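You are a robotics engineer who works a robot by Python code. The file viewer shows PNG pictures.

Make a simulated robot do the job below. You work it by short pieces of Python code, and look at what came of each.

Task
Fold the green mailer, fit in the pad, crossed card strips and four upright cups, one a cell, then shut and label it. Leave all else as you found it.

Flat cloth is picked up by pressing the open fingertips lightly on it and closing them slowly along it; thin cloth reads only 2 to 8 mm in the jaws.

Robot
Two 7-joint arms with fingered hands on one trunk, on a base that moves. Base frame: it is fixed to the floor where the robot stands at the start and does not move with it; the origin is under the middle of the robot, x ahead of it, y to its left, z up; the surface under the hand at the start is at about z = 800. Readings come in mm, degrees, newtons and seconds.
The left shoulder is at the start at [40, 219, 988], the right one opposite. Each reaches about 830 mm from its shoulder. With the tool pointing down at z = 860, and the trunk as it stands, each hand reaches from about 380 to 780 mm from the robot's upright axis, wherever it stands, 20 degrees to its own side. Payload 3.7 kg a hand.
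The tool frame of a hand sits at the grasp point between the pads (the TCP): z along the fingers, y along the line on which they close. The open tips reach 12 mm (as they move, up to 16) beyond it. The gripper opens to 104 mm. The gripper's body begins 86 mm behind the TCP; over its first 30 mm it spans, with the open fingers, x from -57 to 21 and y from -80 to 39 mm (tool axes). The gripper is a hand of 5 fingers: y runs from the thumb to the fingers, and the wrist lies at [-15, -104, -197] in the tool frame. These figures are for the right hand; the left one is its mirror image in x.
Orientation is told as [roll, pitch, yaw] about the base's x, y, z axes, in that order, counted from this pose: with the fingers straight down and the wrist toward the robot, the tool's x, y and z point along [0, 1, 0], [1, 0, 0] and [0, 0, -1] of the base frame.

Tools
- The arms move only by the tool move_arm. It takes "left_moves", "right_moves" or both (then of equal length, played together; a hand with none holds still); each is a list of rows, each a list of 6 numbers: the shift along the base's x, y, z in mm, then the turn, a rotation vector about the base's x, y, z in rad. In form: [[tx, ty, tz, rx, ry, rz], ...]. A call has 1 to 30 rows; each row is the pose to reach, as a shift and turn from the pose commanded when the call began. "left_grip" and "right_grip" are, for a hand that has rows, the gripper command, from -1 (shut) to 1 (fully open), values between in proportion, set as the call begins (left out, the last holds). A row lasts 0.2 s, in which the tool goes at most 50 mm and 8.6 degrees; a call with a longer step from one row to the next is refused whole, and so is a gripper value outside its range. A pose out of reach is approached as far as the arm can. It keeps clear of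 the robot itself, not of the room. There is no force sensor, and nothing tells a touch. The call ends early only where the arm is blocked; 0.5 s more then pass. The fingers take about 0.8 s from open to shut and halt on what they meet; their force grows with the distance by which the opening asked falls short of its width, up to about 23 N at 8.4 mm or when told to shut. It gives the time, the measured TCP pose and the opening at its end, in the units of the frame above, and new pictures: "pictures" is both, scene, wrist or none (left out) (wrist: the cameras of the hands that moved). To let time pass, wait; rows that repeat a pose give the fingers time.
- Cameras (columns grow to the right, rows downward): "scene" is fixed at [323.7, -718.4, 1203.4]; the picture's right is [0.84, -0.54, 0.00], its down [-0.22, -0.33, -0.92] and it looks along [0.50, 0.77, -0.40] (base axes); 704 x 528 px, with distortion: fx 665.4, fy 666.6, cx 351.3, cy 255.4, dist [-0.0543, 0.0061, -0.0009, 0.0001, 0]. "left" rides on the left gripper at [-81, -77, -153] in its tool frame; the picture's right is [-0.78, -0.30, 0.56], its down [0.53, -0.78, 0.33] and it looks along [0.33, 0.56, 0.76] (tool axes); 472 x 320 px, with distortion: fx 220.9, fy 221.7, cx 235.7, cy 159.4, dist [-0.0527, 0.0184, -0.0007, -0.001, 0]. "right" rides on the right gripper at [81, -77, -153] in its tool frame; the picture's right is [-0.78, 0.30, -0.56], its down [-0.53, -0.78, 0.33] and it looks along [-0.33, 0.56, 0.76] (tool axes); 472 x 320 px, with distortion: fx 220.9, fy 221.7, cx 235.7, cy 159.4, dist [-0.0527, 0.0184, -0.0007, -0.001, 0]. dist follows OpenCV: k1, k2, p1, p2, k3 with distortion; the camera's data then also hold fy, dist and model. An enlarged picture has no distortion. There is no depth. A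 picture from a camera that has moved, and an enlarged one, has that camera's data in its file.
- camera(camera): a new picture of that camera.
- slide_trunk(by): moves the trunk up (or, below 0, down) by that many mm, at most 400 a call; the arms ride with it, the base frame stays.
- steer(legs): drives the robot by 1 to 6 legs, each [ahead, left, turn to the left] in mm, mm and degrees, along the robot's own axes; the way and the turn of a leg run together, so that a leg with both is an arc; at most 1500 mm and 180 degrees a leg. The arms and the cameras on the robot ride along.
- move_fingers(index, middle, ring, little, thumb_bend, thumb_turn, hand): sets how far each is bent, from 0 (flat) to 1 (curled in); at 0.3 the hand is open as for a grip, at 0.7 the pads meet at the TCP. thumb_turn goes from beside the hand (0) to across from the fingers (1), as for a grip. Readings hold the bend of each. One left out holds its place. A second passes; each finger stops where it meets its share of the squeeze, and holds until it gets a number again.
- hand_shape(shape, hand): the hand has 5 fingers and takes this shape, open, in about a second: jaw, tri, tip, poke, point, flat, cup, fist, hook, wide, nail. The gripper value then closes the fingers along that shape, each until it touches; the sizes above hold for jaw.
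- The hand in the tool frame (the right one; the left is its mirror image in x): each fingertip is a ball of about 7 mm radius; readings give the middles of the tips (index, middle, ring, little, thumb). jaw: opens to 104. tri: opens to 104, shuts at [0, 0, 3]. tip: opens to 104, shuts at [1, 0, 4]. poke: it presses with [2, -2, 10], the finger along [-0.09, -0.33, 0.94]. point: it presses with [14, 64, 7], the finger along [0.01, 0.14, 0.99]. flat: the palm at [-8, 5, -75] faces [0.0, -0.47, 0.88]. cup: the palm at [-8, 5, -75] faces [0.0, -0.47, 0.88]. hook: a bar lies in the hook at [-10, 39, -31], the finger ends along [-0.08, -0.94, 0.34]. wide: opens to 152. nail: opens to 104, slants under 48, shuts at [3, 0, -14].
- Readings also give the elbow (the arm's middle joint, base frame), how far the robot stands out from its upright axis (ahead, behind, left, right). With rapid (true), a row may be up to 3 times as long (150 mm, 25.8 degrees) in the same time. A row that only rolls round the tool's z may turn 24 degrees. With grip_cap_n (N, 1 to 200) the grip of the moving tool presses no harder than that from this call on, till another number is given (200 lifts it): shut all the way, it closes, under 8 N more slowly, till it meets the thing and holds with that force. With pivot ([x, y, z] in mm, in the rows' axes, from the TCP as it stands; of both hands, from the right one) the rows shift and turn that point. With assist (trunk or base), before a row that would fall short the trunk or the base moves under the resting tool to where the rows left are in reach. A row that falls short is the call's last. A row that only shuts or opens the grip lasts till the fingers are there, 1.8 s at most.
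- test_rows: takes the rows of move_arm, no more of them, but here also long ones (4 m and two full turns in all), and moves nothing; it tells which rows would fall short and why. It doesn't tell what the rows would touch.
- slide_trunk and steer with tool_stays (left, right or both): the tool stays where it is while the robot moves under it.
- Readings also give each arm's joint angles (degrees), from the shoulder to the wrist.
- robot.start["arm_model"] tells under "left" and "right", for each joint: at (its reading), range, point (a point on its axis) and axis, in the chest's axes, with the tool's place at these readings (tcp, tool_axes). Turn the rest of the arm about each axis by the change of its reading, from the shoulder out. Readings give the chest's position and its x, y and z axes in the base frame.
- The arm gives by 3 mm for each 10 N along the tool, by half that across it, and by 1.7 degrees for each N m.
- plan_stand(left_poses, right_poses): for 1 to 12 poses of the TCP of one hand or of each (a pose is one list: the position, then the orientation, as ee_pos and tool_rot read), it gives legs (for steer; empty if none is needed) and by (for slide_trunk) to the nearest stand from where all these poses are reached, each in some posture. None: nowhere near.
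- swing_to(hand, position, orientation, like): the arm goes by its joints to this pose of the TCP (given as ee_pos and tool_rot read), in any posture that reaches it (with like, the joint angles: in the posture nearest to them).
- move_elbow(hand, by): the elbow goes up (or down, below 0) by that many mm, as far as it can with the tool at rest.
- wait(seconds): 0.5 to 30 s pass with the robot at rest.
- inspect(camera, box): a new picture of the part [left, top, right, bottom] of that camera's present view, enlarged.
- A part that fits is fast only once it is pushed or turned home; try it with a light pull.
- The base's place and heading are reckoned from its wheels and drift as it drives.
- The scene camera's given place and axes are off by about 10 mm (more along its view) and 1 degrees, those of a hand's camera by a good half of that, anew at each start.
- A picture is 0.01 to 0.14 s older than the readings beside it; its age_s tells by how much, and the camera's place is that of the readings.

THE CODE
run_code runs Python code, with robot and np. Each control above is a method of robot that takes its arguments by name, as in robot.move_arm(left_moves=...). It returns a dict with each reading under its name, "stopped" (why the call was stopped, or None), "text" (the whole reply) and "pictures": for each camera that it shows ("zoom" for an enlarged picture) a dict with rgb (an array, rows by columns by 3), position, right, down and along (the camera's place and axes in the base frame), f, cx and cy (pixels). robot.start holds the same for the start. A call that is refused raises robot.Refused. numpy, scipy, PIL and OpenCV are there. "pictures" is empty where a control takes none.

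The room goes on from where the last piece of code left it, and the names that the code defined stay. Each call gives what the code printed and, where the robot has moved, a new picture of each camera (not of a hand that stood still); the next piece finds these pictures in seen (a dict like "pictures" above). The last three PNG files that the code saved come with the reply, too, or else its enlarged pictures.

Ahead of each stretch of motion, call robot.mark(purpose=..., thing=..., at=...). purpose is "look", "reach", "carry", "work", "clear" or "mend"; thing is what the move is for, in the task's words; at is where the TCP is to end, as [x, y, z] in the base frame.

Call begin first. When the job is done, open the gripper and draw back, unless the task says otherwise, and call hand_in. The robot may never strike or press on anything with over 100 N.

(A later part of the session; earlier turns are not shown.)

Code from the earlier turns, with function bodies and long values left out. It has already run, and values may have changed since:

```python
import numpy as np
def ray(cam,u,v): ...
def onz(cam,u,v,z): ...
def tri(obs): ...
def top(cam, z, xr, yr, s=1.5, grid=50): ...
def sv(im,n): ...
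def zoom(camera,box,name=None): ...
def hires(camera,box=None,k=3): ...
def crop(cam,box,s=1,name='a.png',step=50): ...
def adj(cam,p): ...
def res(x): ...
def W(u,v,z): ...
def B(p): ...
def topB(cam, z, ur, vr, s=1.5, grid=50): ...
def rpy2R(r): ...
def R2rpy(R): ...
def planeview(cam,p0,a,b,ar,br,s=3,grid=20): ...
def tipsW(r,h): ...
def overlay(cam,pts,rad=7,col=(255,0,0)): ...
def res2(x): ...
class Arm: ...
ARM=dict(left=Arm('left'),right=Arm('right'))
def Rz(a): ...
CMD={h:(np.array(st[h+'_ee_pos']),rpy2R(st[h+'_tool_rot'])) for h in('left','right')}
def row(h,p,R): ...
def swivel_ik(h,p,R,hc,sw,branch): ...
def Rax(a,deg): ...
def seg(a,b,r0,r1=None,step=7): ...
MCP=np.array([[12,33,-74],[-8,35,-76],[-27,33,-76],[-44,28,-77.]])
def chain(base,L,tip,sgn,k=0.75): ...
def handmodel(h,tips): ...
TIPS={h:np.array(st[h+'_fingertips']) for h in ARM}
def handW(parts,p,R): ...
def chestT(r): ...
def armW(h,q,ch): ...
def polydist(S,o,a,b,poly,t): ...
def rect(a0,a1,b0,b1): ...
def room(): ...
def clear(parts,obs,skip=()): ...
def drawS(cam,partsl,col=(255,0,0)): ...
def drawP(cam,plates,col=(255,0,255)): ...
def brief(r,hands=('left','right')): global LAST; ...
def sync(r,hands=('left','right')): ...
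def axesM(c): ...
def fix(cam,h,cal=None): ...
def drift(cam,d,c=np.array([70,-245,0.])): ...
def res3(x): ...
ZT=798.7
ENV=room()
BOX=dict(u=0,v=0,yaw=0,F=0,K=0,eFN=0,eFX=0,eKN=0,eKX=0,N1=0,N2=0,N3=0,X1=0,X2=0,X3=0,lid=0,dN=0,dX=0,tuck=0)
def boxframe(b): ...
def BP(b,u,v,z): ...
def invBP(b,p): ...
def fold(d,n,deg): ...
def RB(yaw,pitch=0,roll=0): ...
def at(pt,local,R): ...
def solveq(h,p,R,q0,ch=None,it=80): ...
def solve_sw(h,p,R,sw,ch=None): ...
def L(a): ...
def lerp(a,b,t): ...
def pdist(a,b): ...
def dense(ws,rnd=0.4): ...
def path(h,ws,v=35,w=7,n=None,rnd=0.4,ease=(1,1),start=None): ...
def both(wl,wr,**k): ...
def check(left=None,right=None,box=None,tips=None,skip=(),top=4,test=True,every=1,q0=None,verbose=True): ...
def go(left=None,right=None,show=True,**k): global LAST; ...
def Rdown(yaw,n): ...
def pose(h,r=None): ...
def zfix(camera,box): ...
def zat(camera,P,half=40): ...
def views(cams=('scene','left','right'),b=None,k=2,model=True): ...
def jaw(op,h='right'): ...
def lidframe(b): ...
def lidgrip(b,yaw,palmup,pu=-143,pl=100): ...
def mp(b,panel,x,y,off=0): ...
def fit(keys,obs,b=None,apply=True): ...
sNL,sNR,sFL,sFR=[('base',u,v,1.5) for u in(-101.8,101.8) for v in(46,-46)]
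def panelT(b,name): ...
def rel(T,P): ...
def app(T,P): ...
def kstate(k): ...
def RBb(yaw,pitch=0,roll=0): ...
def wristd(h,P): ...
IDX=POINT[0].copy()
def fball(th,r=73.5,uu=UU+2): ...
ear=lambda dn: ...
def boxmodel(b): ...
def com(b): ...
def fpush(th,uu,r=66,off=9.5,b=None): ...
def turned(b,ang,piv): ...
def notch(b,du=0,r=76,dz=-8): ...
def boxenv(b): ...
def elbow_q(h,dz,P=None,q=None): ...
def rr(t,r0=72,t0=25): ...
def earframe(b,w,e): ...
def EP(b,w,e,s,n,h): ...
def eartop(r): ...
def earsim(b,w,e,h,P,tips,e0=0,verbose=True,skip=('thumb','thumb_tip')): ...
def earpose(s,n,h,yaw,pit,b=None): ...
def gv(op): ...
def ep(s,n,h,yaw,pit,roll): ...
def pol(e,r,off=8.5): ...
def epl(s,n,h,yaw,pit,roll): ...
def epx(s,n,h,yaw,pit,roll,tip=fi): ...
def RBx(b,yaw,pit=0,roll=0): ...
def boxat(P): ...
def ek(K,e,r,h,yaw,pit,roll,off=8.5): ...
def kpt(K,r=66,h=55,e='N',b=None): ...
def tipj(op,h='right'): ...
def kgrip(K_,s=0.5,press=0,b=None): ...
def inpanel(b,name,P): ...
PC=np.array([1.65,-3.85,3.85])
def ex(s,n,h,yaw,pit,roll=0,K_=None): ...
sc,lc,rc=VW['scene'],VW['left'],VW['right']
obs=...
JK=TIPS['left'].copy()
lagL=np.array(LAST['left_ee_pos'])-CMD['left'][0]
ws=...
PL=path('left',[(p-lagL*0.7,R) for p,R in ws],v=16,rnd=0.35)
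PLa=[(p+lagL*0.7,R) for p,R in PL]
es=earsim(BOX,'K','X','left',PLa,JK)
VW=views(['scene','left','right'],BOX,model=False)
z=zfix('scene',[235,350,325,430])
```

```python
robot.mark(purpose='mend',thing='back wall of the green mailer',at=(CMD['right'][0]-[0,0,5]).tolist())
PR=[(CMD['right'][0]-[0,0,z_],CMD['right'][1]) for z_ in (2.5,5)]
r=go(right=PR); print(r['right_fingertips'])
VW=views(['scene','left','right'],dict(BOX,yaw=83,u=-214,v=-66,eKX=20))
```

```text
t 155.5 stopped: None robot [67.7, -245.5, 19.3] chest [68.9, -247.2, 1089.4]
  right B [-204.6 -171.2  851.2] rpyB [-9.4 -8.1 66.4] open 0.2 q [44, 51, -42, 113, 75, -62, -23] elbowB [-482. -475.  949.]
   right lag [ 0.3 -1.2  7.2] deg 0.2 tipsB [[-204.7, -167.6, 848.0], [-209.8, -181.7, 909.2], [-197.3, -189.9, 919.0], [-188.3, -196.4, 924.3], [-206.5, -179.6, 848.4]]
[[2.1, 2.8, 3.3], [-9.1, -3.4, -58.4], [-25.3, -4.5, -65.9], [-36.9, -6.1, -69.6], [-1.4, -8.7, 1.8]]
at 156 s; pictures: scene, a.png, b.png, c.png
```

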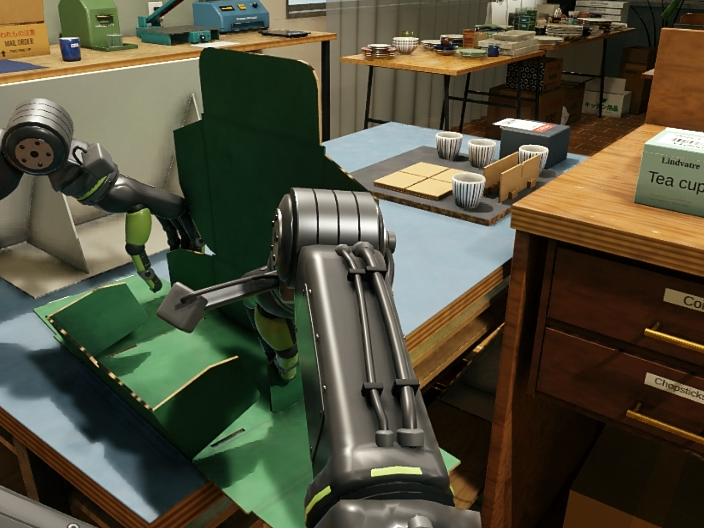

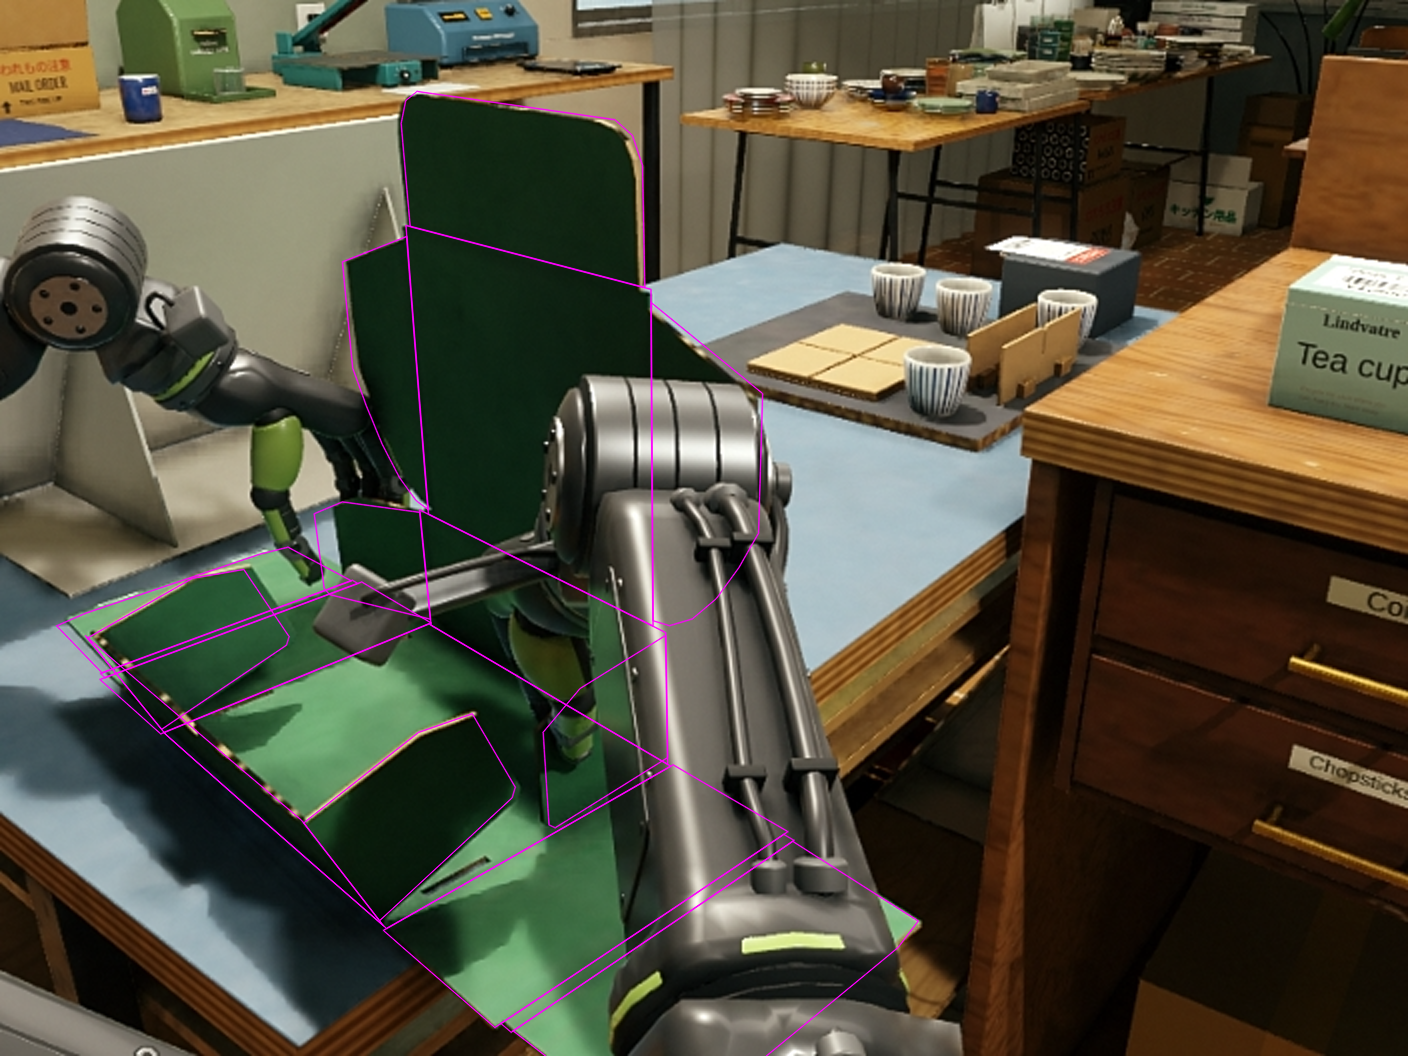

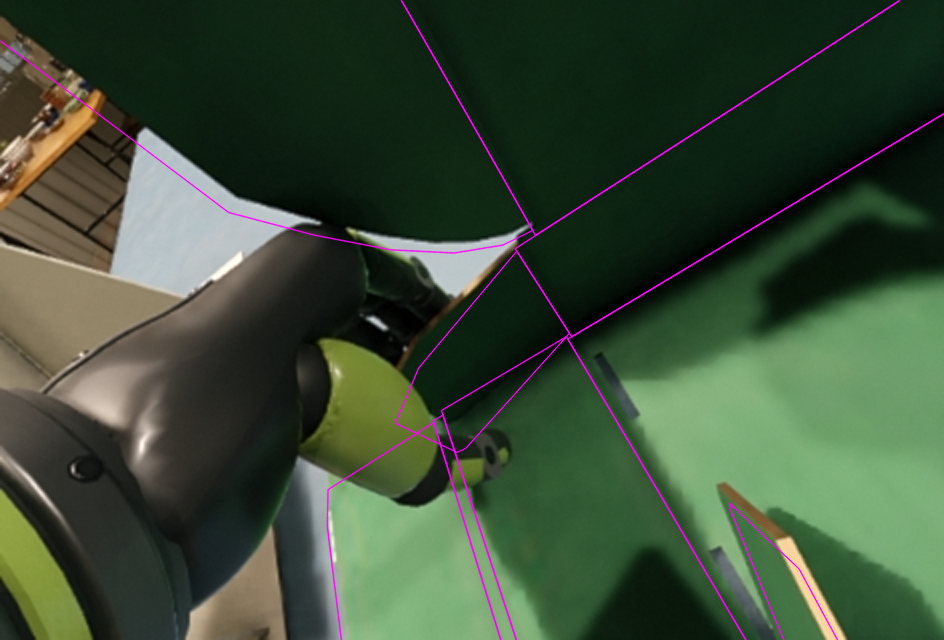

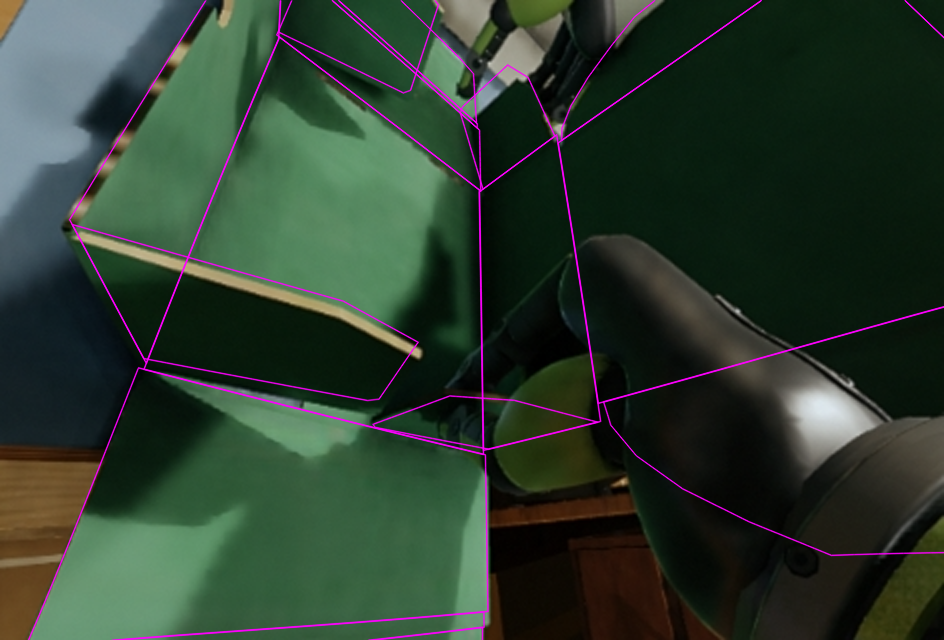

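```python
sc,lc,rc=VW['scene'],VW['left'],VW['right']
obs=[(sc,2,(456,877),sNL),(sc,2,(250,700),sFL),(lc,2,(617,385),sFR),(sc,2,(350,261),('dX',69.5,138.5,0)),(sc,2,(304,821),('F',-105,78,0)),(sc,2,(94,635),('F',105,78,0)),(sc,2,(474,714),('eFN',81.7,60.3,0)),(sc,2,(252,566),('eFX',81.7,60.3,0)),(rc,2,(420,353),('eFN',81.7,60.3,0)),(rc,2,(68,232),('F',-105,78,0)),(lc,2,(785,540),('eFX',81.7,60.3,0)),
(rc,2,(372,422),('eKN',81.7,6,0)),(sc,2,(336,506),('eKX',81.7,60.3,0)),(rc,2,(516,83),('eKX',81.7,60.3,0)),(sc,2,(650,290),('lid',-96,170,0)),(lc,2,(531,228),('K',96,78,0)),(sc,2,(920,924),('N3',75.8,-80.6,0)),(sc,2,(67,619),('X3',75.8,80.6,0))]
b=fit(['u','v','yaw','K','F','eKN','eKX','eFN','eFX','lid'],obs,dict(BOX,yaw=83,u=-214,v=-66))
print('left tips in eKX (r,h,n)',inpanel(BOX,'eKX',tipsW(LAST,'left')).round(0).tolist(), boxenv(BOX))
ws=[ex(*pol(20,67),40,-88,-4,-12),ex(*pol(45,66),40,-88,-4,-10),ex(*pol(72,62),42,-89,-3,-6)]
PL=path('left',[(p-lagL*0.5,R) for p,R in ws],v=13,rnd=0.35)
es=earsim(BOX,'K','X','left',PL,JK)
wl,q=check(left=PL,box=[dict(BOX,eKX=min(e,175)) for e in es],top=4,skip=('eKN','eKX'))
robot.mark(purpose='work',thing='far ear of the back wall',at=PL[-1][0].tolist())
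n1=next(i for i,e in enumerate(es) if e>38)+1
r=go(left=PL[:n1])
VW=views(['scene','left'],dict(BOX,eKX=es[n1-1]))
```

```text
{'u': -210.4, 'v': -68.2, 'yaw': 82.0, 'K': 91.9, 'F': 66.5, 'eKN': 90.4, 'eKX': 12.3, 'eFN': 85.8, 'eFX': 100.6, 'lid': -1.4} res mm [1.5 2.4 1.1 0.6 0.5 0.9 1.1 0.6 0.7 2.6 1.1 0.3 0.3 4.7 0.9 3.1 1.1 2.3]
left tips in eKX (r,h,n) [[45.0, 42.0, -5.0], [61.0, 38.0, -9.0], [78.0, 40.0, -14.0], [93.0, 49.0, -19.0], [63.0, 39.0, 43.0]] [(14.8, 'X3', 'standfoot'), (61.5, 'X3', 'gusN'), (95.9, 'X2', 'standfoot')]
[(18, 'index_tip', 51, 38), (21, 'index_tip', 62, 39), (30, 'index_tip', 65, 39), (40, 'index_tip', 65, 39), (50, 'index_tip', 64, 39), (61, 'index_tip', 62, 40), (69, 'index_tip', 62, 40), (73, 'index_tip', 62, 41)]
8 rows; closest: [(3.9, 'l:palm', 'dX', 0), (6.0, 'l:index', 'dX', 0), (16.4, 'r:palm', 'dN', 0), (16.4, 'r:palm', 'lid', 0)]
  arm: [(151.3, 'l:cam', 'r:palm', 7), (152.4, 'l:cam', 'r:index', 7)]
   left q [41, 27, -42, 117, 27, -92, 47] elbow [-437.  329.  882.]
   ['every row is in reach']
t 156.8 stopped: None robot [67.7, -245.5, 19.3] chest [68.8, -247.1, 1089.4]
  left B [-163.6   92.7  842.7] rpyB [-10.4  -4.2  -5.4] open 33.4 q [39, 30, -37, 113, 31, -85, 45] elbowB [-445.  347.  884.]
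   left lag [-0.1  0.4  3.6] deg 0.6 tipsB [[-139.2, 83.6, 842.6], [-137.5, 100.6, 838.5], [-134.8, 117.7, 840.2], [-132.5, 134.1, 849.3], [-189.1, 94.6, 837.6]]
at 157 s; pictures: scene, left, a.png, b.png
```

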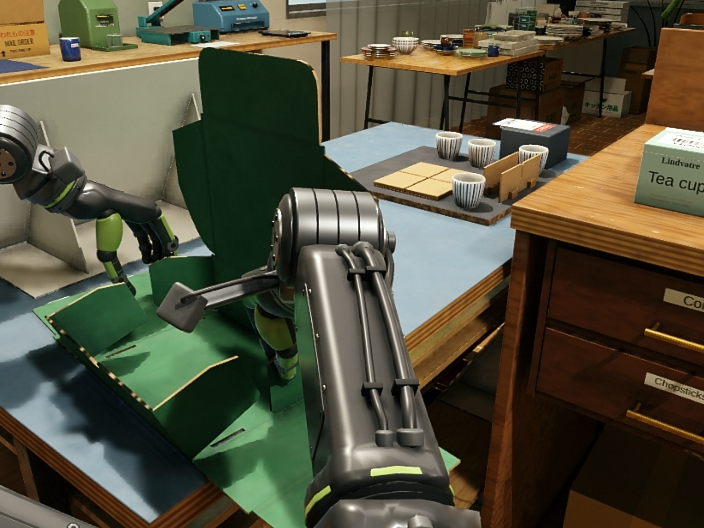

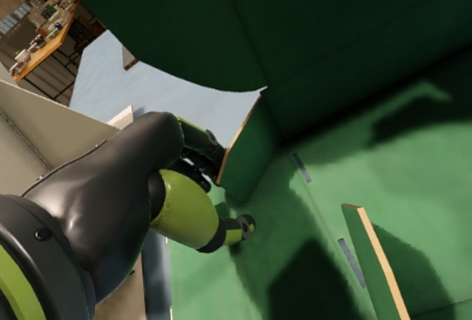

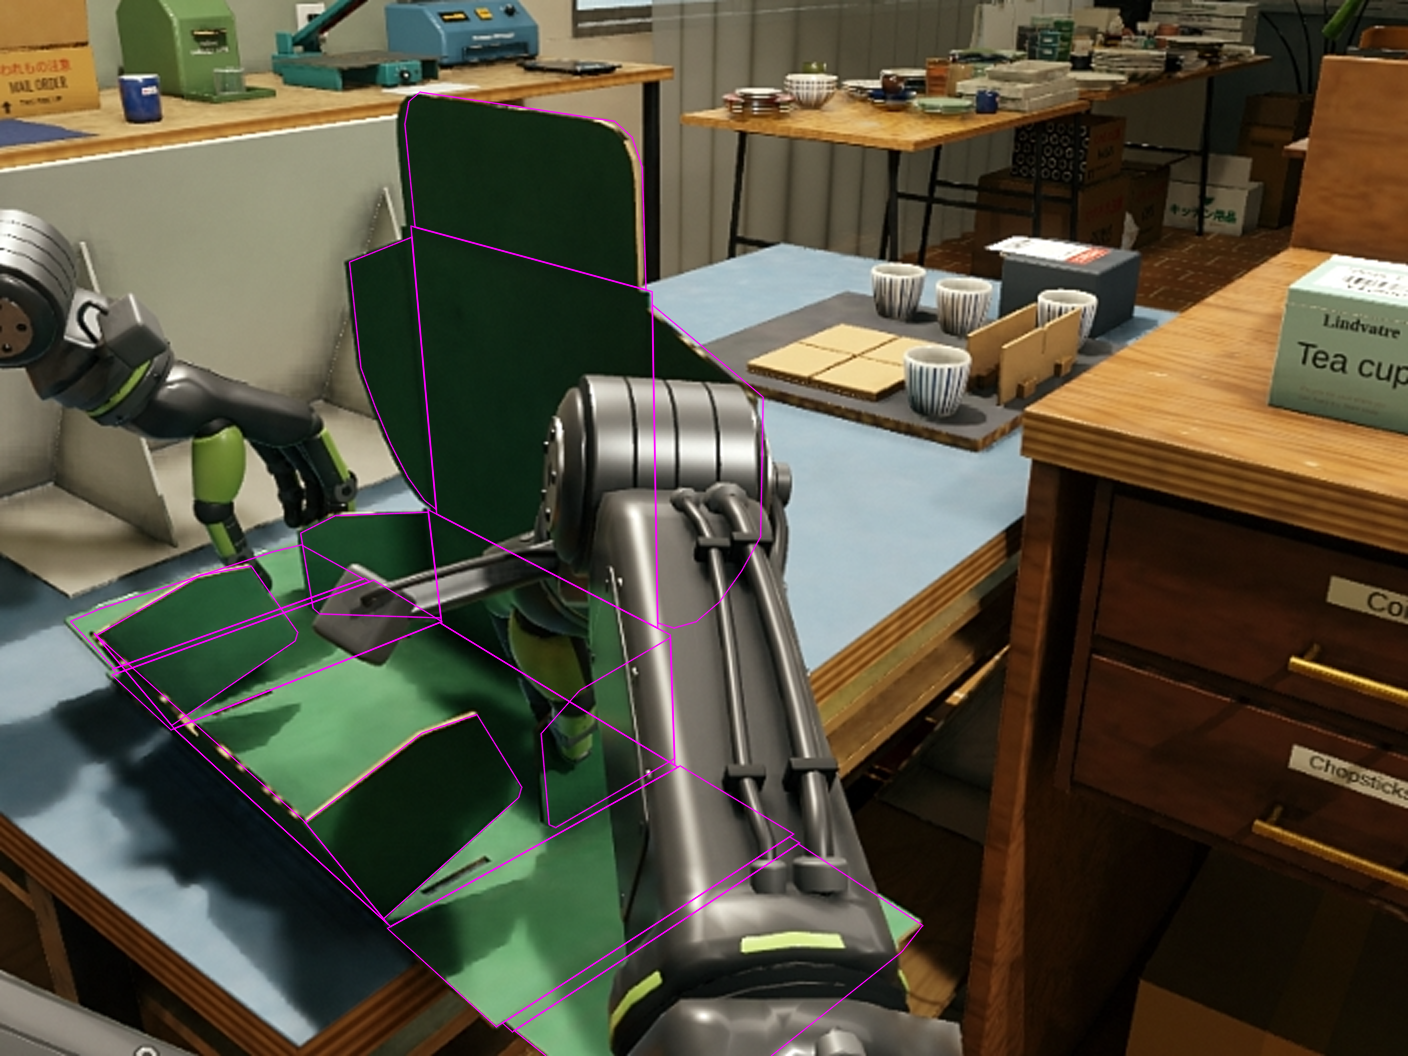

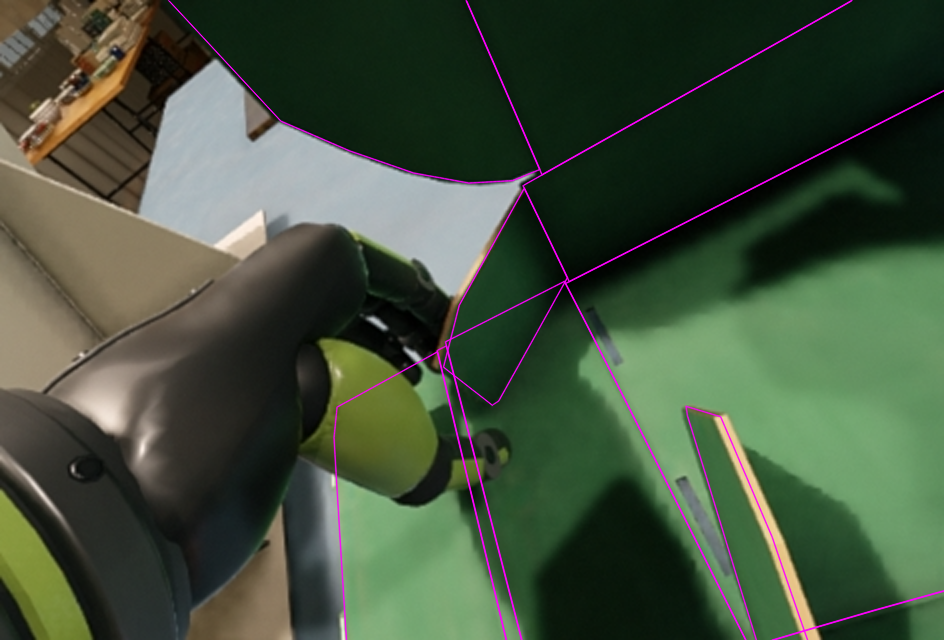

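```python
PL1=PL[n1:-1]
J2=jaw(16,'left'); J2[3]=[42.3,20,-11]
def ex2(s,n,h,yaw,pit,roll=0): return at(EP(BOX,'K','X',s,n,h),J2[0],RBb(yaw,pit,roll))
ws=[ex2(*pol(82,56),42,-90,-4,-4),ex2(*pol(100,50),42,-92,-6,-2),ex2(*pol(118,50),40,-94,-9,0),ex2(38,38,38,-94,-16,0),ex2(52,30,35,-93,-24,0)]
PL2=path('left',ws,v=14,rnd=0.35,start=PL1[-1])
es=earsim(BOX,'K','X','left',PL2,J2)
wl,q=check(left=PL2,box=[dict(BOX,eKX=min(e,175)) for e in es],tips=dict(left=J2),top=10,skip=('eKN',),test=False)
print([inpanel(dict(BOX,eKX=e),'eKX',p+R@J2[4])[0].round(0).tolist() for e,(p,R) in zip(es,PL2)][:4])
```

```text
[(76, 'index_tip', 66, 41), (88, 'index', 41, 74), (111, 'index', 38, 74), (131, 'index', 41, 73), (145, 'index', 45, 73), (156, 'index', 52, 72), (161, 'index', 58, 71), (163, 'index', 61, 70)]
8 rows; closest: [(-0.0, 'l:index', 'eKX', 1), (-0.0, 'l:index_tip', 'eKX', 0), (0.8, 'l:thumb', 'eFX', 3), (2.4, 'l:middle', 'eKX', 7), (6.0, 'l:ring', 'eKX', 7), (6.8, 'l:thumb_tip', 'eKX', 1), (7.4, 'l:palm', 'eFX', 7), (7.8, 'l:thumb', 'eKX', 1), (8.2, 'l:wrist', 'eFX', 7), (9.1, 'l:middle_tip', 'eKX', 7)]
  arm: [(8.2, 'l:wrist', 'eFX', 7), (83.3, 'l:cam', 'r:palm', 7), (85.2, 'l:cam', 'r:index', 7)]
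   left q [39, 19, -56, 113, -3, -78, 53] elbow [-438.  284.  859.]
[[97.0, 41.0, -6.0], [85.0, 41.0, -15.0], [74.0, 40.0, -34.0], [64.0, 37.0, -46.0]]
at 157 s; pictures: none, as the robot has not moved
```

```python
ws=[ex2(-15,54,42,-90,-4,-4),ex2(0,45,42,-91,-5,-2),ex2(17,40,40,-92,-7,0),ex2(38,33,38,-90,-13,0),ex2(54,23,34,-87,-21,0)]
PL2=path('left',ws,v=13,rnd=0.35,start=PL1[-1])
es=earsim(BOX,'K','X','left',PL2,J2)
wl,q=check(left=PL2,box=[dict(BOX,eKX=min(e,175)) for e in es],tips=dict(left=J2),top=6,skip=('eKN','eKX'),test=False)
robot.mark(purpose='work',thing='far ear of the back wall',at=PL2[-1][0].tolist())
r=go(left=PL1,show=False)
r=go(left=PL2[:-1],left_grip=gv(16)); print(r['left_fingertips'])
VW=views(['scene','left','right'],dict(BOX,eKX=es[-2]))
```

```text
[(76, 'index_tip', 66, 41), (85, 'index', 42, 74), (104, 'index', 33, 74), (130, 'index', 30, 79), (149, 'index', 35, 78), (159, 'index', 42, 78), (166, 'index', 51, 77), (170, 'index', 57, 75), (172, 'index', 59, 69)]
9 rows; closest: [(6.3, 'l:middle', 'K', 8), (6.5, 'l:ring', 'K', 8), (6.5, 'l:ring', 'lid', 8), (6.6, 'l:middle', 'lid', 8), (7.7, 'l:index', 'K', 8), (8.1, 'l:index', 'lid', 8)]
  arm: [(59.3, 'l:cam', 'r:palm', 8), (61.3, 'l:cam', 'r:index', 8)]
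   left q [42, 15, -58, 110, -4, -85, 56] elbow [-423.  262.  865.]
t 160.0 stopped: None robot [67.7, -245.5, 19.3] chest [69.8, -246.4, 1090.0]
  left B [-158.   -15.2  835. ] rpyB [  0.  -19.6  -5.4] open 15.4 q [43, 15, -57, 111, -1, -87, 55] elbowB [-419.  264.  868.]
   left lag [ 0.1 -0.1  2.1] deg 0.4 tipsB [[-143.3, -22.8, 835.7], [-141.7, -6.0, 836.1], [-140.7, 11.6, 839.8], [-142.7, 26.7, 851.8], [-172.9, -14.4, 826.5]]
[[-6.2, 14.7, 4.5], [10.7, 14.9, 4.1], [28.3, 15.5, 0.4], [43.2, 16.3, -12.0], [-0.6, -16.9, 3.0]]
at 160 s; pictures: scene, left, a.png, b.png, c.png
```

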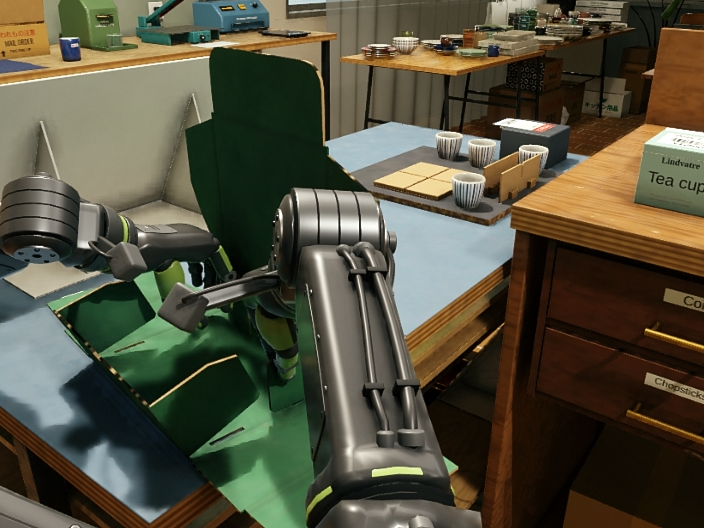

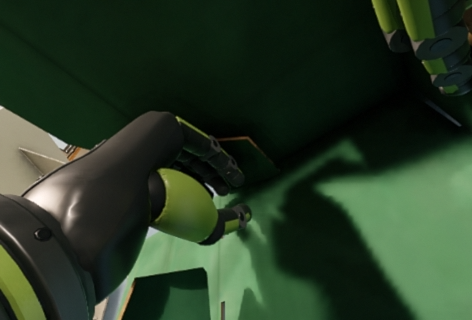

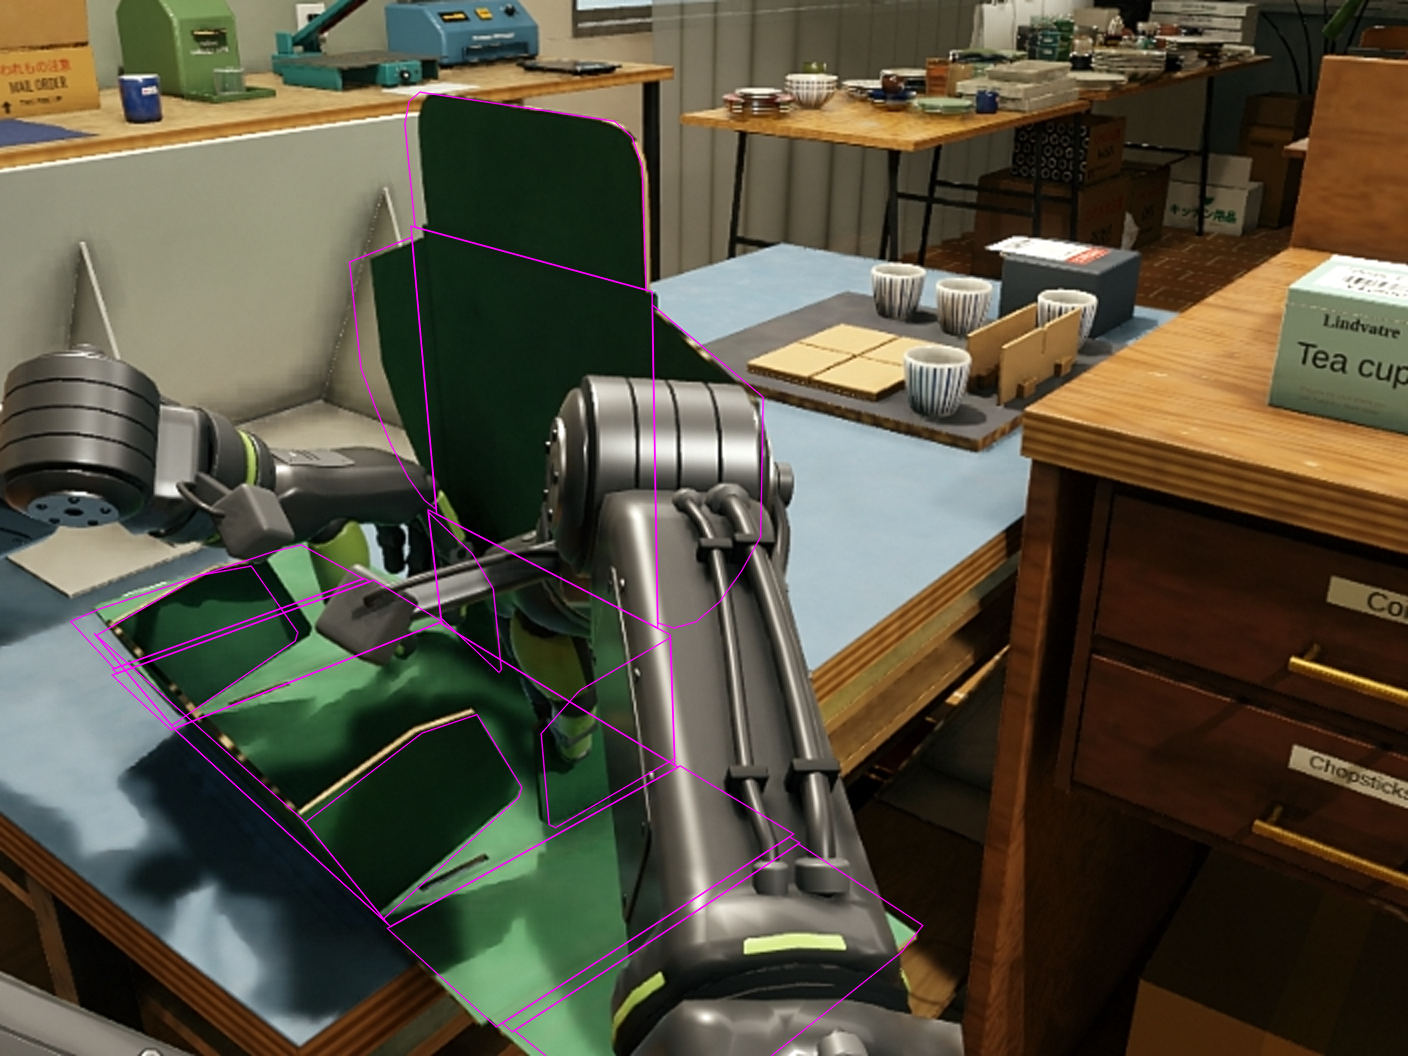

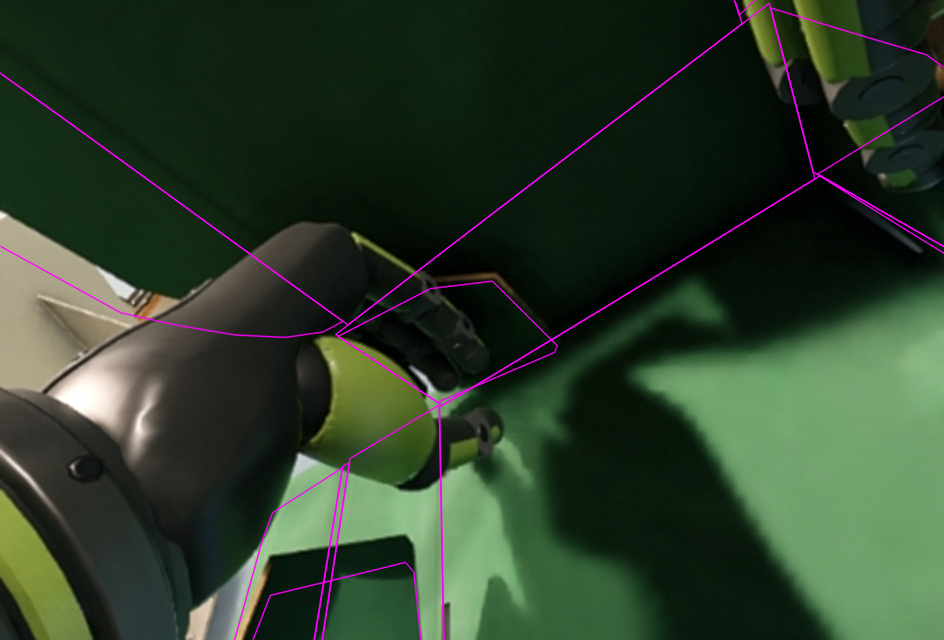

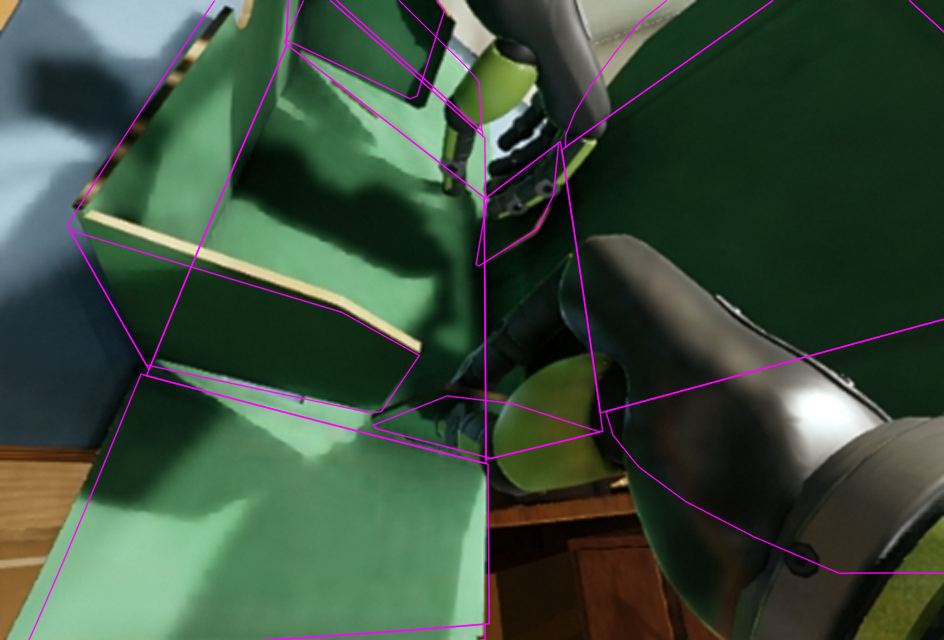

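```python
sc,lc,rc=VW['scene'],VW['left'],VW['right']
obs=[(sc,2,(454,872),sNL),(sc,2,(260,693),sFL),(sc,2,(372,258),('dX',69.5,138.5,0)),(sc,2,(299,813),('F',-105,78,0)),(sc,2,(108,623),('F',105,78,0)),(sc,2,(472,711),('eFN',81.7,60.3,0)),(sc,2,(268,562),('eFX',81.7,60.3,0)),(rc,2,(420,347),('eFN',81.7,60.3,0)),(rc,2,(77,208),('F',-105,78,0)),(lc,2,(268,555),('eFX',81.7,60.3,0)),(lc,2,(409,536),('eFX',81.7,6,0)),
(rc,2,(372,421),('eKN',81.7,6,0)),(lc,2,(496,275),('eKX',81.7,60.3,0)),(rc,2,(538,230),('eKX',81.7,60.3,0)),(sc,2,(655,292),('lid',-96,170,0)),(sc,2,(916,934),('N3',75.8,-80.6,0)),(sc,2,(94,608),('X3',75.8,80.6,0))]
b=fit(['u','v','yaw','K','F','eKN','eKX','eFN','eFX'],obs,dict(BOX,eKX=165)); print(boxenv(BOX))
```

```text
{'u': -205.3, 'v': -68.1, 'yaw': 79.3, 'K': 91.9, 'F': 66.6, 'eKN': 91.5, 'eKX': 167.1, 'eFN': 86.2, 'eFX': 101.0} res mm [0.8 0.6 0.9 1.1 0.6 0.4 2.  0.3 1.6 2.4 0.1 0.1 1.1 0.9 0.9 1.1 1.2]
[(14.0, 'X3', 'standfoot'), (67.6, 'X3', 'gusN'), (89.6, 'X2', 'standfoot')]
at 160 s; pictures: none, as the robot has not moved
```

```python
from scipy.optimize import least_squares as lsq
FL=np.array([[-10,100,-22],[11,106,-19],[31,100,-23],[52,82,-40],[-3,-42,2.]])
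def holdpose(b,psi,tips,vi=-33,along=62,thz=10,fF=('ring','little','palm')):
    hm=handmodel('left',tips); mcp=MCP[0]*[-1,1,1]; d=(tips[0]-mcp)/np.linalg.norm(tips[0]-mcp); ci=mcp+along*d
    bm=boxmodel(b)
    def mk(x): return at(BP(b,105,vi,x[0]),ci,RB(b['yaw']+psi,x[1],x[2]))
    def f(x):
        p,R=mk(x); H=handW(hm,p,R)
        dK=min(polydist(H[k],*bm['eKX']).min() for k in('index','index_tip','middle'))
        dF=min(polydist(H[k],*bm['eFX']).min() for k in fF)
        return [dK,dF,(p+R@tips[4])[2]-ZT-thz]
    o=lsq(f,[92,-15,-8],diff_step=1e-2); return mk(o.x),o.x,o.fun
def nsweep(b):
    out=[dict(b,N1=a) for a in (45,60,75,90)]+[dict(b,N1=90,N2=a/2,N3=a/2) for a in (20,45,70,90,120)]
    return out
bH=dict(BOX,K=88,F=88,eKX=90,eFX=92,eKN=90,eFN=90)
for psi in (-45,-52,-60,-68):
    P,x,res=holdpose(bH,psi,FL)
    H=handW(handmodel('left',FL),*P)
    cl=min(clear(H,{k:v for k,v in boxmodel(bb).items() if k in('N1','N2','N3')})[0] for bb in nsweep(bH))
    print(psi,x.round(1),np.round(res,1),'thumb',invBP(bH,P[0]+P[1]@FL[4]).round(0),'cam',invBP(bH,P[0]+P[1]@[-81,-77,-153]).round(0),'Nsweep',cl,[c for c in clear(H,boxmodel(bH))[:7] if c[2]!='base'])
    for dz in (0,100):
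        c,Rc=chestT(LAST); ch=(c+[0,0,dz],Rc); q=np.array(LAST['left_joint angles'],float)
        for Pi in path('left',[P]): q,ep_,er_=solveq('left',*Pi,q,ch)
        print('    dz',dz,q.round(0),round(ep_,1),round(er_,1),'elbow',B(armW('left',q,ch)['fore'][0,:3]).round(0))
```

```text
-45 [ 86.1 -18.7 -18.3] [ 0. -0.  0.] thumb [27. 38. 10.] cam [-53.  82. 161.] Nsweep (-1.4, 'cam', 'N3') [(-1.0, 'palm', 'F'), (0.0, 'index', 'eKX'), (-0.0, 'palm', 'eFX'), (3.8, 'little', 'eFX'), (4.1, 'index_tip', 'eKX')]
    dz 0 [  31.    5.  -58.  113.  -28. -106.   83.] 0.1 0.0 elbow [-465.  210.  824.]
    dz 100 [ 21.   6. -59. 102. -35. -91.  92.] 0.1 0.0 elbow [-515.  217.  898.]
-52 [ 86.7 -19.  -18.7] [0. 0. 0.] thumb [37. 46. 10.] cam [-37. 102. 161.] Nsweep (10.8, 'cam', 'N3') [(-1.4, 'palm', 'F'), (-1.2, 'thumb', 'F'), (0.0, 'index', 'eKX'), (0.0, 'palm', 'eFX'), (2.1, 'index_tip', 'eKX')]
    dz 0 [  30.   10.  -57.  118.  -24. -101.   80.] 0.1 0.0 elbow [-472.  238.  822.]
    dz 100 [ 20.  12. -59. 107. -32. -85.  89.] 0.1 0.0 elbow [-521.  247.  899.]
-60 [ 87.8 -19.6 -19. ] [-0. -0. -0.] thumb [49. 54. 10.] cam [-17. 121. 160.] Nsweep (34.7, 'cam', 'N3') [(-8.7, 'thumb', 'F'), (-1.4, 'palm', 'F'), (-0.0, 'index', 'eKX'), (-0.0, 'palm', 'eFX'), (0.2, 'index_tip', 'eKX')]
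    dz 0 [ 28.  16. -56. 123. -18. -93.  77.] 0.1 0.0 elbow [-481.  271.  824.]
    dz 100 [ 19.  18. -58. 111. -27. -77.  85.] 0.1 0.0 elbow [-527.  281.  904.]
-68 [ 89.1 -21.1 -28.4] [0. 0. 0.] thumb [56. 58. 10.] cam [ 25. 148. 159.] Nsweep (78.1, 'cam', 'N3') [(-15.1, 'thumb', 'F'), (-1.8, 'palm', 'F'), (0.0, 'index_tip', 'eKX'), (0.0, 'palm', 'eFX'), (1.2, 'index', 'eKX'), (1.3, 'thumb', 'eFX')]
    dz 0 [ 22.  26. -50. 126. -10. -72.  77.] 0.2 0.0 elbow [-513.  322.  825.]
    dz 100 [ 15.  27. -54. 113. -22. -56.  87.] 0.1 0.0 elbow [-549.  328.  914.]
at 160 s; pictures: none, as the robot has not moved
```

```python
def two(b,tips,pi_,pt_,roll=0):
    "pose with index tip at pi_ and thumb tip on the line toward pt_"
    a=tips[0]-tips[4]; w=pi_-pt_
    wb=np.array([w@boxframe(b)[1],w@boxframe(b)[2],w[2]])
    def f(x):
        R=RB(b['yaw']+x[0],x[1],roll); v=R@a; return v/np.linalg.norm(v)-w/np.linalg.norm(w)
    o=lsq(f,[np.degrees(np.arctan2(wb[1],wb[0])),0]); R=RB(b['yaw']+o.x[0],o.x[1],roll); return at(pt_,tips[4],R),o.x
WD=np.array([[-6,65,1],[11,65,2],[28,66,-2],[43,62,-21],[0,-65,0.]])
for yw,ctr in ((79.3,(-205.3,-68.1)),(66,(-180,-69))):
    bH=dict(BOX,K=88,F=88,eKX=88,yaw=yw,u=ctr[0],v=ctr[1])
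    pi_=mp(bH,'eKX',54,73)+[0,0,7]; pt_=mp(bH,'F',60,78.1)+[0,0,7.5]
    P,x=two(bH,WD,pi_,pt_); print(yw,x.round(1),np.linalg.norm(pi_-pt_).round(0))
    H=handW(handmodel('left',WD),*P)
    print('  ',min(clear(H,{k:v for k,v in boxmodel(bb).items() if k in('N1','N2','N3')})[0] for bb in nsweep(bH)),clear(H,boxmodel(bH))[:5])
    for dz in (0,60,120):
        c,Rc=chestT(LAST); ch=(c+[0,0,dz],Rc); q=np.array(LAST['left_joint angles'],float)
        for Pi in path('left',[P]): q,ep_,er_=solveq('left',*Pi,q,ch)
        S=Rc@ARM['right'].pt[1]+ch[0]
        Pn=at(BP(bH,-255,15,-12),IDX,RB(yw-15,-47,0))
        print('    dz',dz,q.round(0),round(ep_,1),round(er_,1),'elbow',B(armW('left',q,ch)['fore'][0,:3]).round(0),'right start wrist',round(np.linalg.norm(Pn[0]+Pn[1]@[-15,-104.5,-197.2]-S)))
```

```text
79.3 [-66.6   1.2] 133.0
   (77.5, 'cam', 'N3') [(-0.0, 'thumb_tip', 'F'), (0.2, 'index_tip', 'eKX'), (5.6, 'index', 'eKX'), (6.1, 'thumb', 'F'), (8.2, 'middle_tip', 'eKX')]
    dz 0 [  67.   20.  -67.  114.   37. -113.   85.] 0.0 0.0 elbow [-353.  287.  981.] right start wrist 521
    dz 60 [  48.   15.  -57.  112.   16. -113.   71.] 0.1 0.0 elbow [-400.  263.  950.] right start wrist 557
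    dz 120 [  35.   12.  -52.  109.    3. -105.   63.] 0.1 0.0 elbow [-446.  250.  962.] right start wrist 597
66 [-66.6   1.2] 133.0
   (77.5, 'cam', 'N3') [(-0.0, 'thumb_tip', 'F'), (0.2, 'index_tip', 'eKX'), (5.6, 'index', 'eKX'), (6.1, 'thumb', 'F'), (8.2, 'middle_tip', 'eKX')]
    dz 0 [  52.   12.  -45.  106.   21. -109.   49.] 0.0 0.0 elbow [-380.  248.  911.] right start wrist 450
    dz 60 [  47.   14.  -49.  105.   18. -100.   51.] 0.0 0.0 elbow [-402.  262.  947.] right start wrist 491
    dz 120 [ 42.  16. -53. 101.  15. -91.  53.] 0.0 0.0 elbow [-422.  271.  988.] right start wrist 536
at 160 s; pictures: none, as the robot has not moved
```

```python
bH=dict(BOX,K=88,F=88,eKX=88)
for uu in (60,70):
  for roll in (-10,-18,-26):
    pi_=mp(bH,'eKX',54,73)+[0,0,7]; pt_=mp(bH,'F',uu,78.1)+[0,0,7.5]
    P,x=two(bH,WD,pi_,pt_,roll)
    H=handW(handmodel('left',WD),*P); ch=chestT(LAST); q=np.array(LAST['left_joint angles'],float)
    for Pi in path('left',[P]): q,ep_,er_=solveq('left',*Pi,q,ch)
    A_=armW('left',q,ch)
    print(uu,roll,x.round(1),np.linalg.norm(pi_-pt_).round(0),q.round(0),'elbow',B(A_['fore'][0,:3]).round(0),clear({**H,**A_},ENV)[:2],clear(H,boxmodel(bH))[2:5])
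```

```text
60 -10 [-66.6   1.6] 133.0 [  51.   17.  -50.  118.   25. -113.   75.] elbow [-389.  278.  909.] [(55.6, 'upper', 'table'), (58.6, 'fore', 'table')] [(5.6, 'index', 'eKX'), (6.0, 'thumb', 'F'), (6.6, 'middle_tip', 'eKX')]
60 -18 [-66.6   2. ] 133.0 [  40.   13.  -37.  122.   18. -110.   66.] elbow [-425.  258.  862.] [(24.4, 'upper', 'table'), (27.4, 'fore', 'table')] [(5.2, 'middle_tip', 'eKX'), (5.5, 'index', 'eKX'), (5.9, 'thumb', 'F')]
60 -26 [-66.7   2.4] 133.0 [  36.   16.  -34.  124.   21. -103.   69.] elbow [-444.  275.  850.] [(29.5, 'upper', 'table'), (32.5, 'fore', 'table')] [(3.9, 'middle_tip', 'eKX'), (5.2, 'index', 'eKX'), (5.5, 'thumb', 'F')]
70 -10 [-70.7   1.7] 129.0 [  45.   14.  -41.  119.   20. -113.   62.] elbow [-406.  261.  882.] [(33.3, 'upper', 'table'), (36.3, 'fore', 'table')] [(5.4, 'index', 'eKX'), (6.0, 'thumb', 'F'), (7.6, 'middle_tip', 'eKX')]
70 -18 [-70.8   2. ] 129.0 [  40.   16.  -36.  121.   22. -107.   64.] elbow [-425.  272.  866.] [(27.6, 'upper', 'table'), (30.6, 'fore', 'table')] [(5.3, 'index', 'eKX'), (5.9, 'thumb', 'F'), (6.5, 'middle_tip', 'eKX')]
70 -26 [-70.9   2.4] 129.0 [  36.   18.  -33.  123.   26. -100.   66.] elbow [-444.  288.  855.] [(32.4, 'upper', 'table'), (35.4, 'fore', 'table')] [(5.1, 'index', 'eKX'), (5.5, 'middle_tip', 'eKX'), (5.5, 'thumb', 'F')]
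at 160 s; pictures: none, as the robot has not moved
```

```python
pv=np.array(LAST['right_ee_pos'])+CMD['right'][1]@PC
def rotP(P,ang,pv,dz=0): return (Rz(ang)@(P[0]-pv)+pv+[0,0,dz],Rz(ang)@P[1])
PR=[rotP(CMD['right'],a,pv,dz) for a,dz in ((0,4),(-2,6),(-5,6),(-8,6),(-11,6),(-12.5,6))]
PL=[rotP(CMD['left'],a,pv) for a in (0,-1.5,-4.5,-7.5,-10,-11)]
b3=turned(BOX,-12.5,pv); print({k:round(b3[k],1) for k in('u','v','yaw')},boxenv(b3))
check(left=PL,right=PR,top=2)
robot.mark(purpose='carry',thing='green mailer',at=PL[-1][0].tolist())
r=go(left=PL,right=PR)
BOX.update(b3)
VW=views(['scene','left','right'],BOX)
```

```text
{'u': np.float64(-182.4), 'v': np.float64(-71.2), 'yaw': 66.8} [(17.3, 'X3', 'standfoot'), (34.3, 'X3', 'gusN'), (85.2, 'X2', 'standfoot')]
6 rows; closest: [(18.3, 'l:thumb_tip', 'table', 0), (20.9, 'l:thumb', 'table', 0)]
  arm: [(27.7, 'l:upper', 'table', 0), (30.7, 'l:fore', 'table', 0), (61.2, 'l:cam', 'r:palm', 1)]
   left q [46, 18, -56, 104, 10, -73, 47] elbow [-409.  279.  885.]
   right q [43, 50, -43, 118, 61, -63, -4] elbow [-484. -474.  944.]
   ['every row is in reach']
t 162.6 stopped: None robot [67.7, -245.5, 19.3] chest [69.6, -245.1, 1089.9]
  left B [-127.1  -27.7  836.5] rpyB [  0.  -19.5 -16.2] open 15.5 q [46, 17, -55, 105, 9, -74, 47] elbowB [-405.  276.  886.]
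  right B [-203.9 -172.8  852. ] rpyB [-9.1 -7.9 54. ] open 0.2 q [43, 50, -43, 118, 62, -64, -5] elbowB [-484. -476.  945.]
   left lag [ 1.6 -0.3  3.6] deg 0.5 tipsB [[-114.1, -38.0, 837.2], [-108.7, -21.4, 838.8], [-105.1, -4.7, 841.3], [-104.2, 10.6, 853.3], [-141.6, -24.1, 828.0]]
   right lag [ 0.2 -2.1  2. ] deg 0.2 tipsB [[-203.2, -169.5, 848.3], [-210.9, -182.0, 910.1], [-200.4, -192.7, 919.8], [-192.9, -201.0, 925.0], [-208.7, -179.0, 849.0]]
at 163 s; pictures: scene, right, left, a.png, b.png, c.png
```

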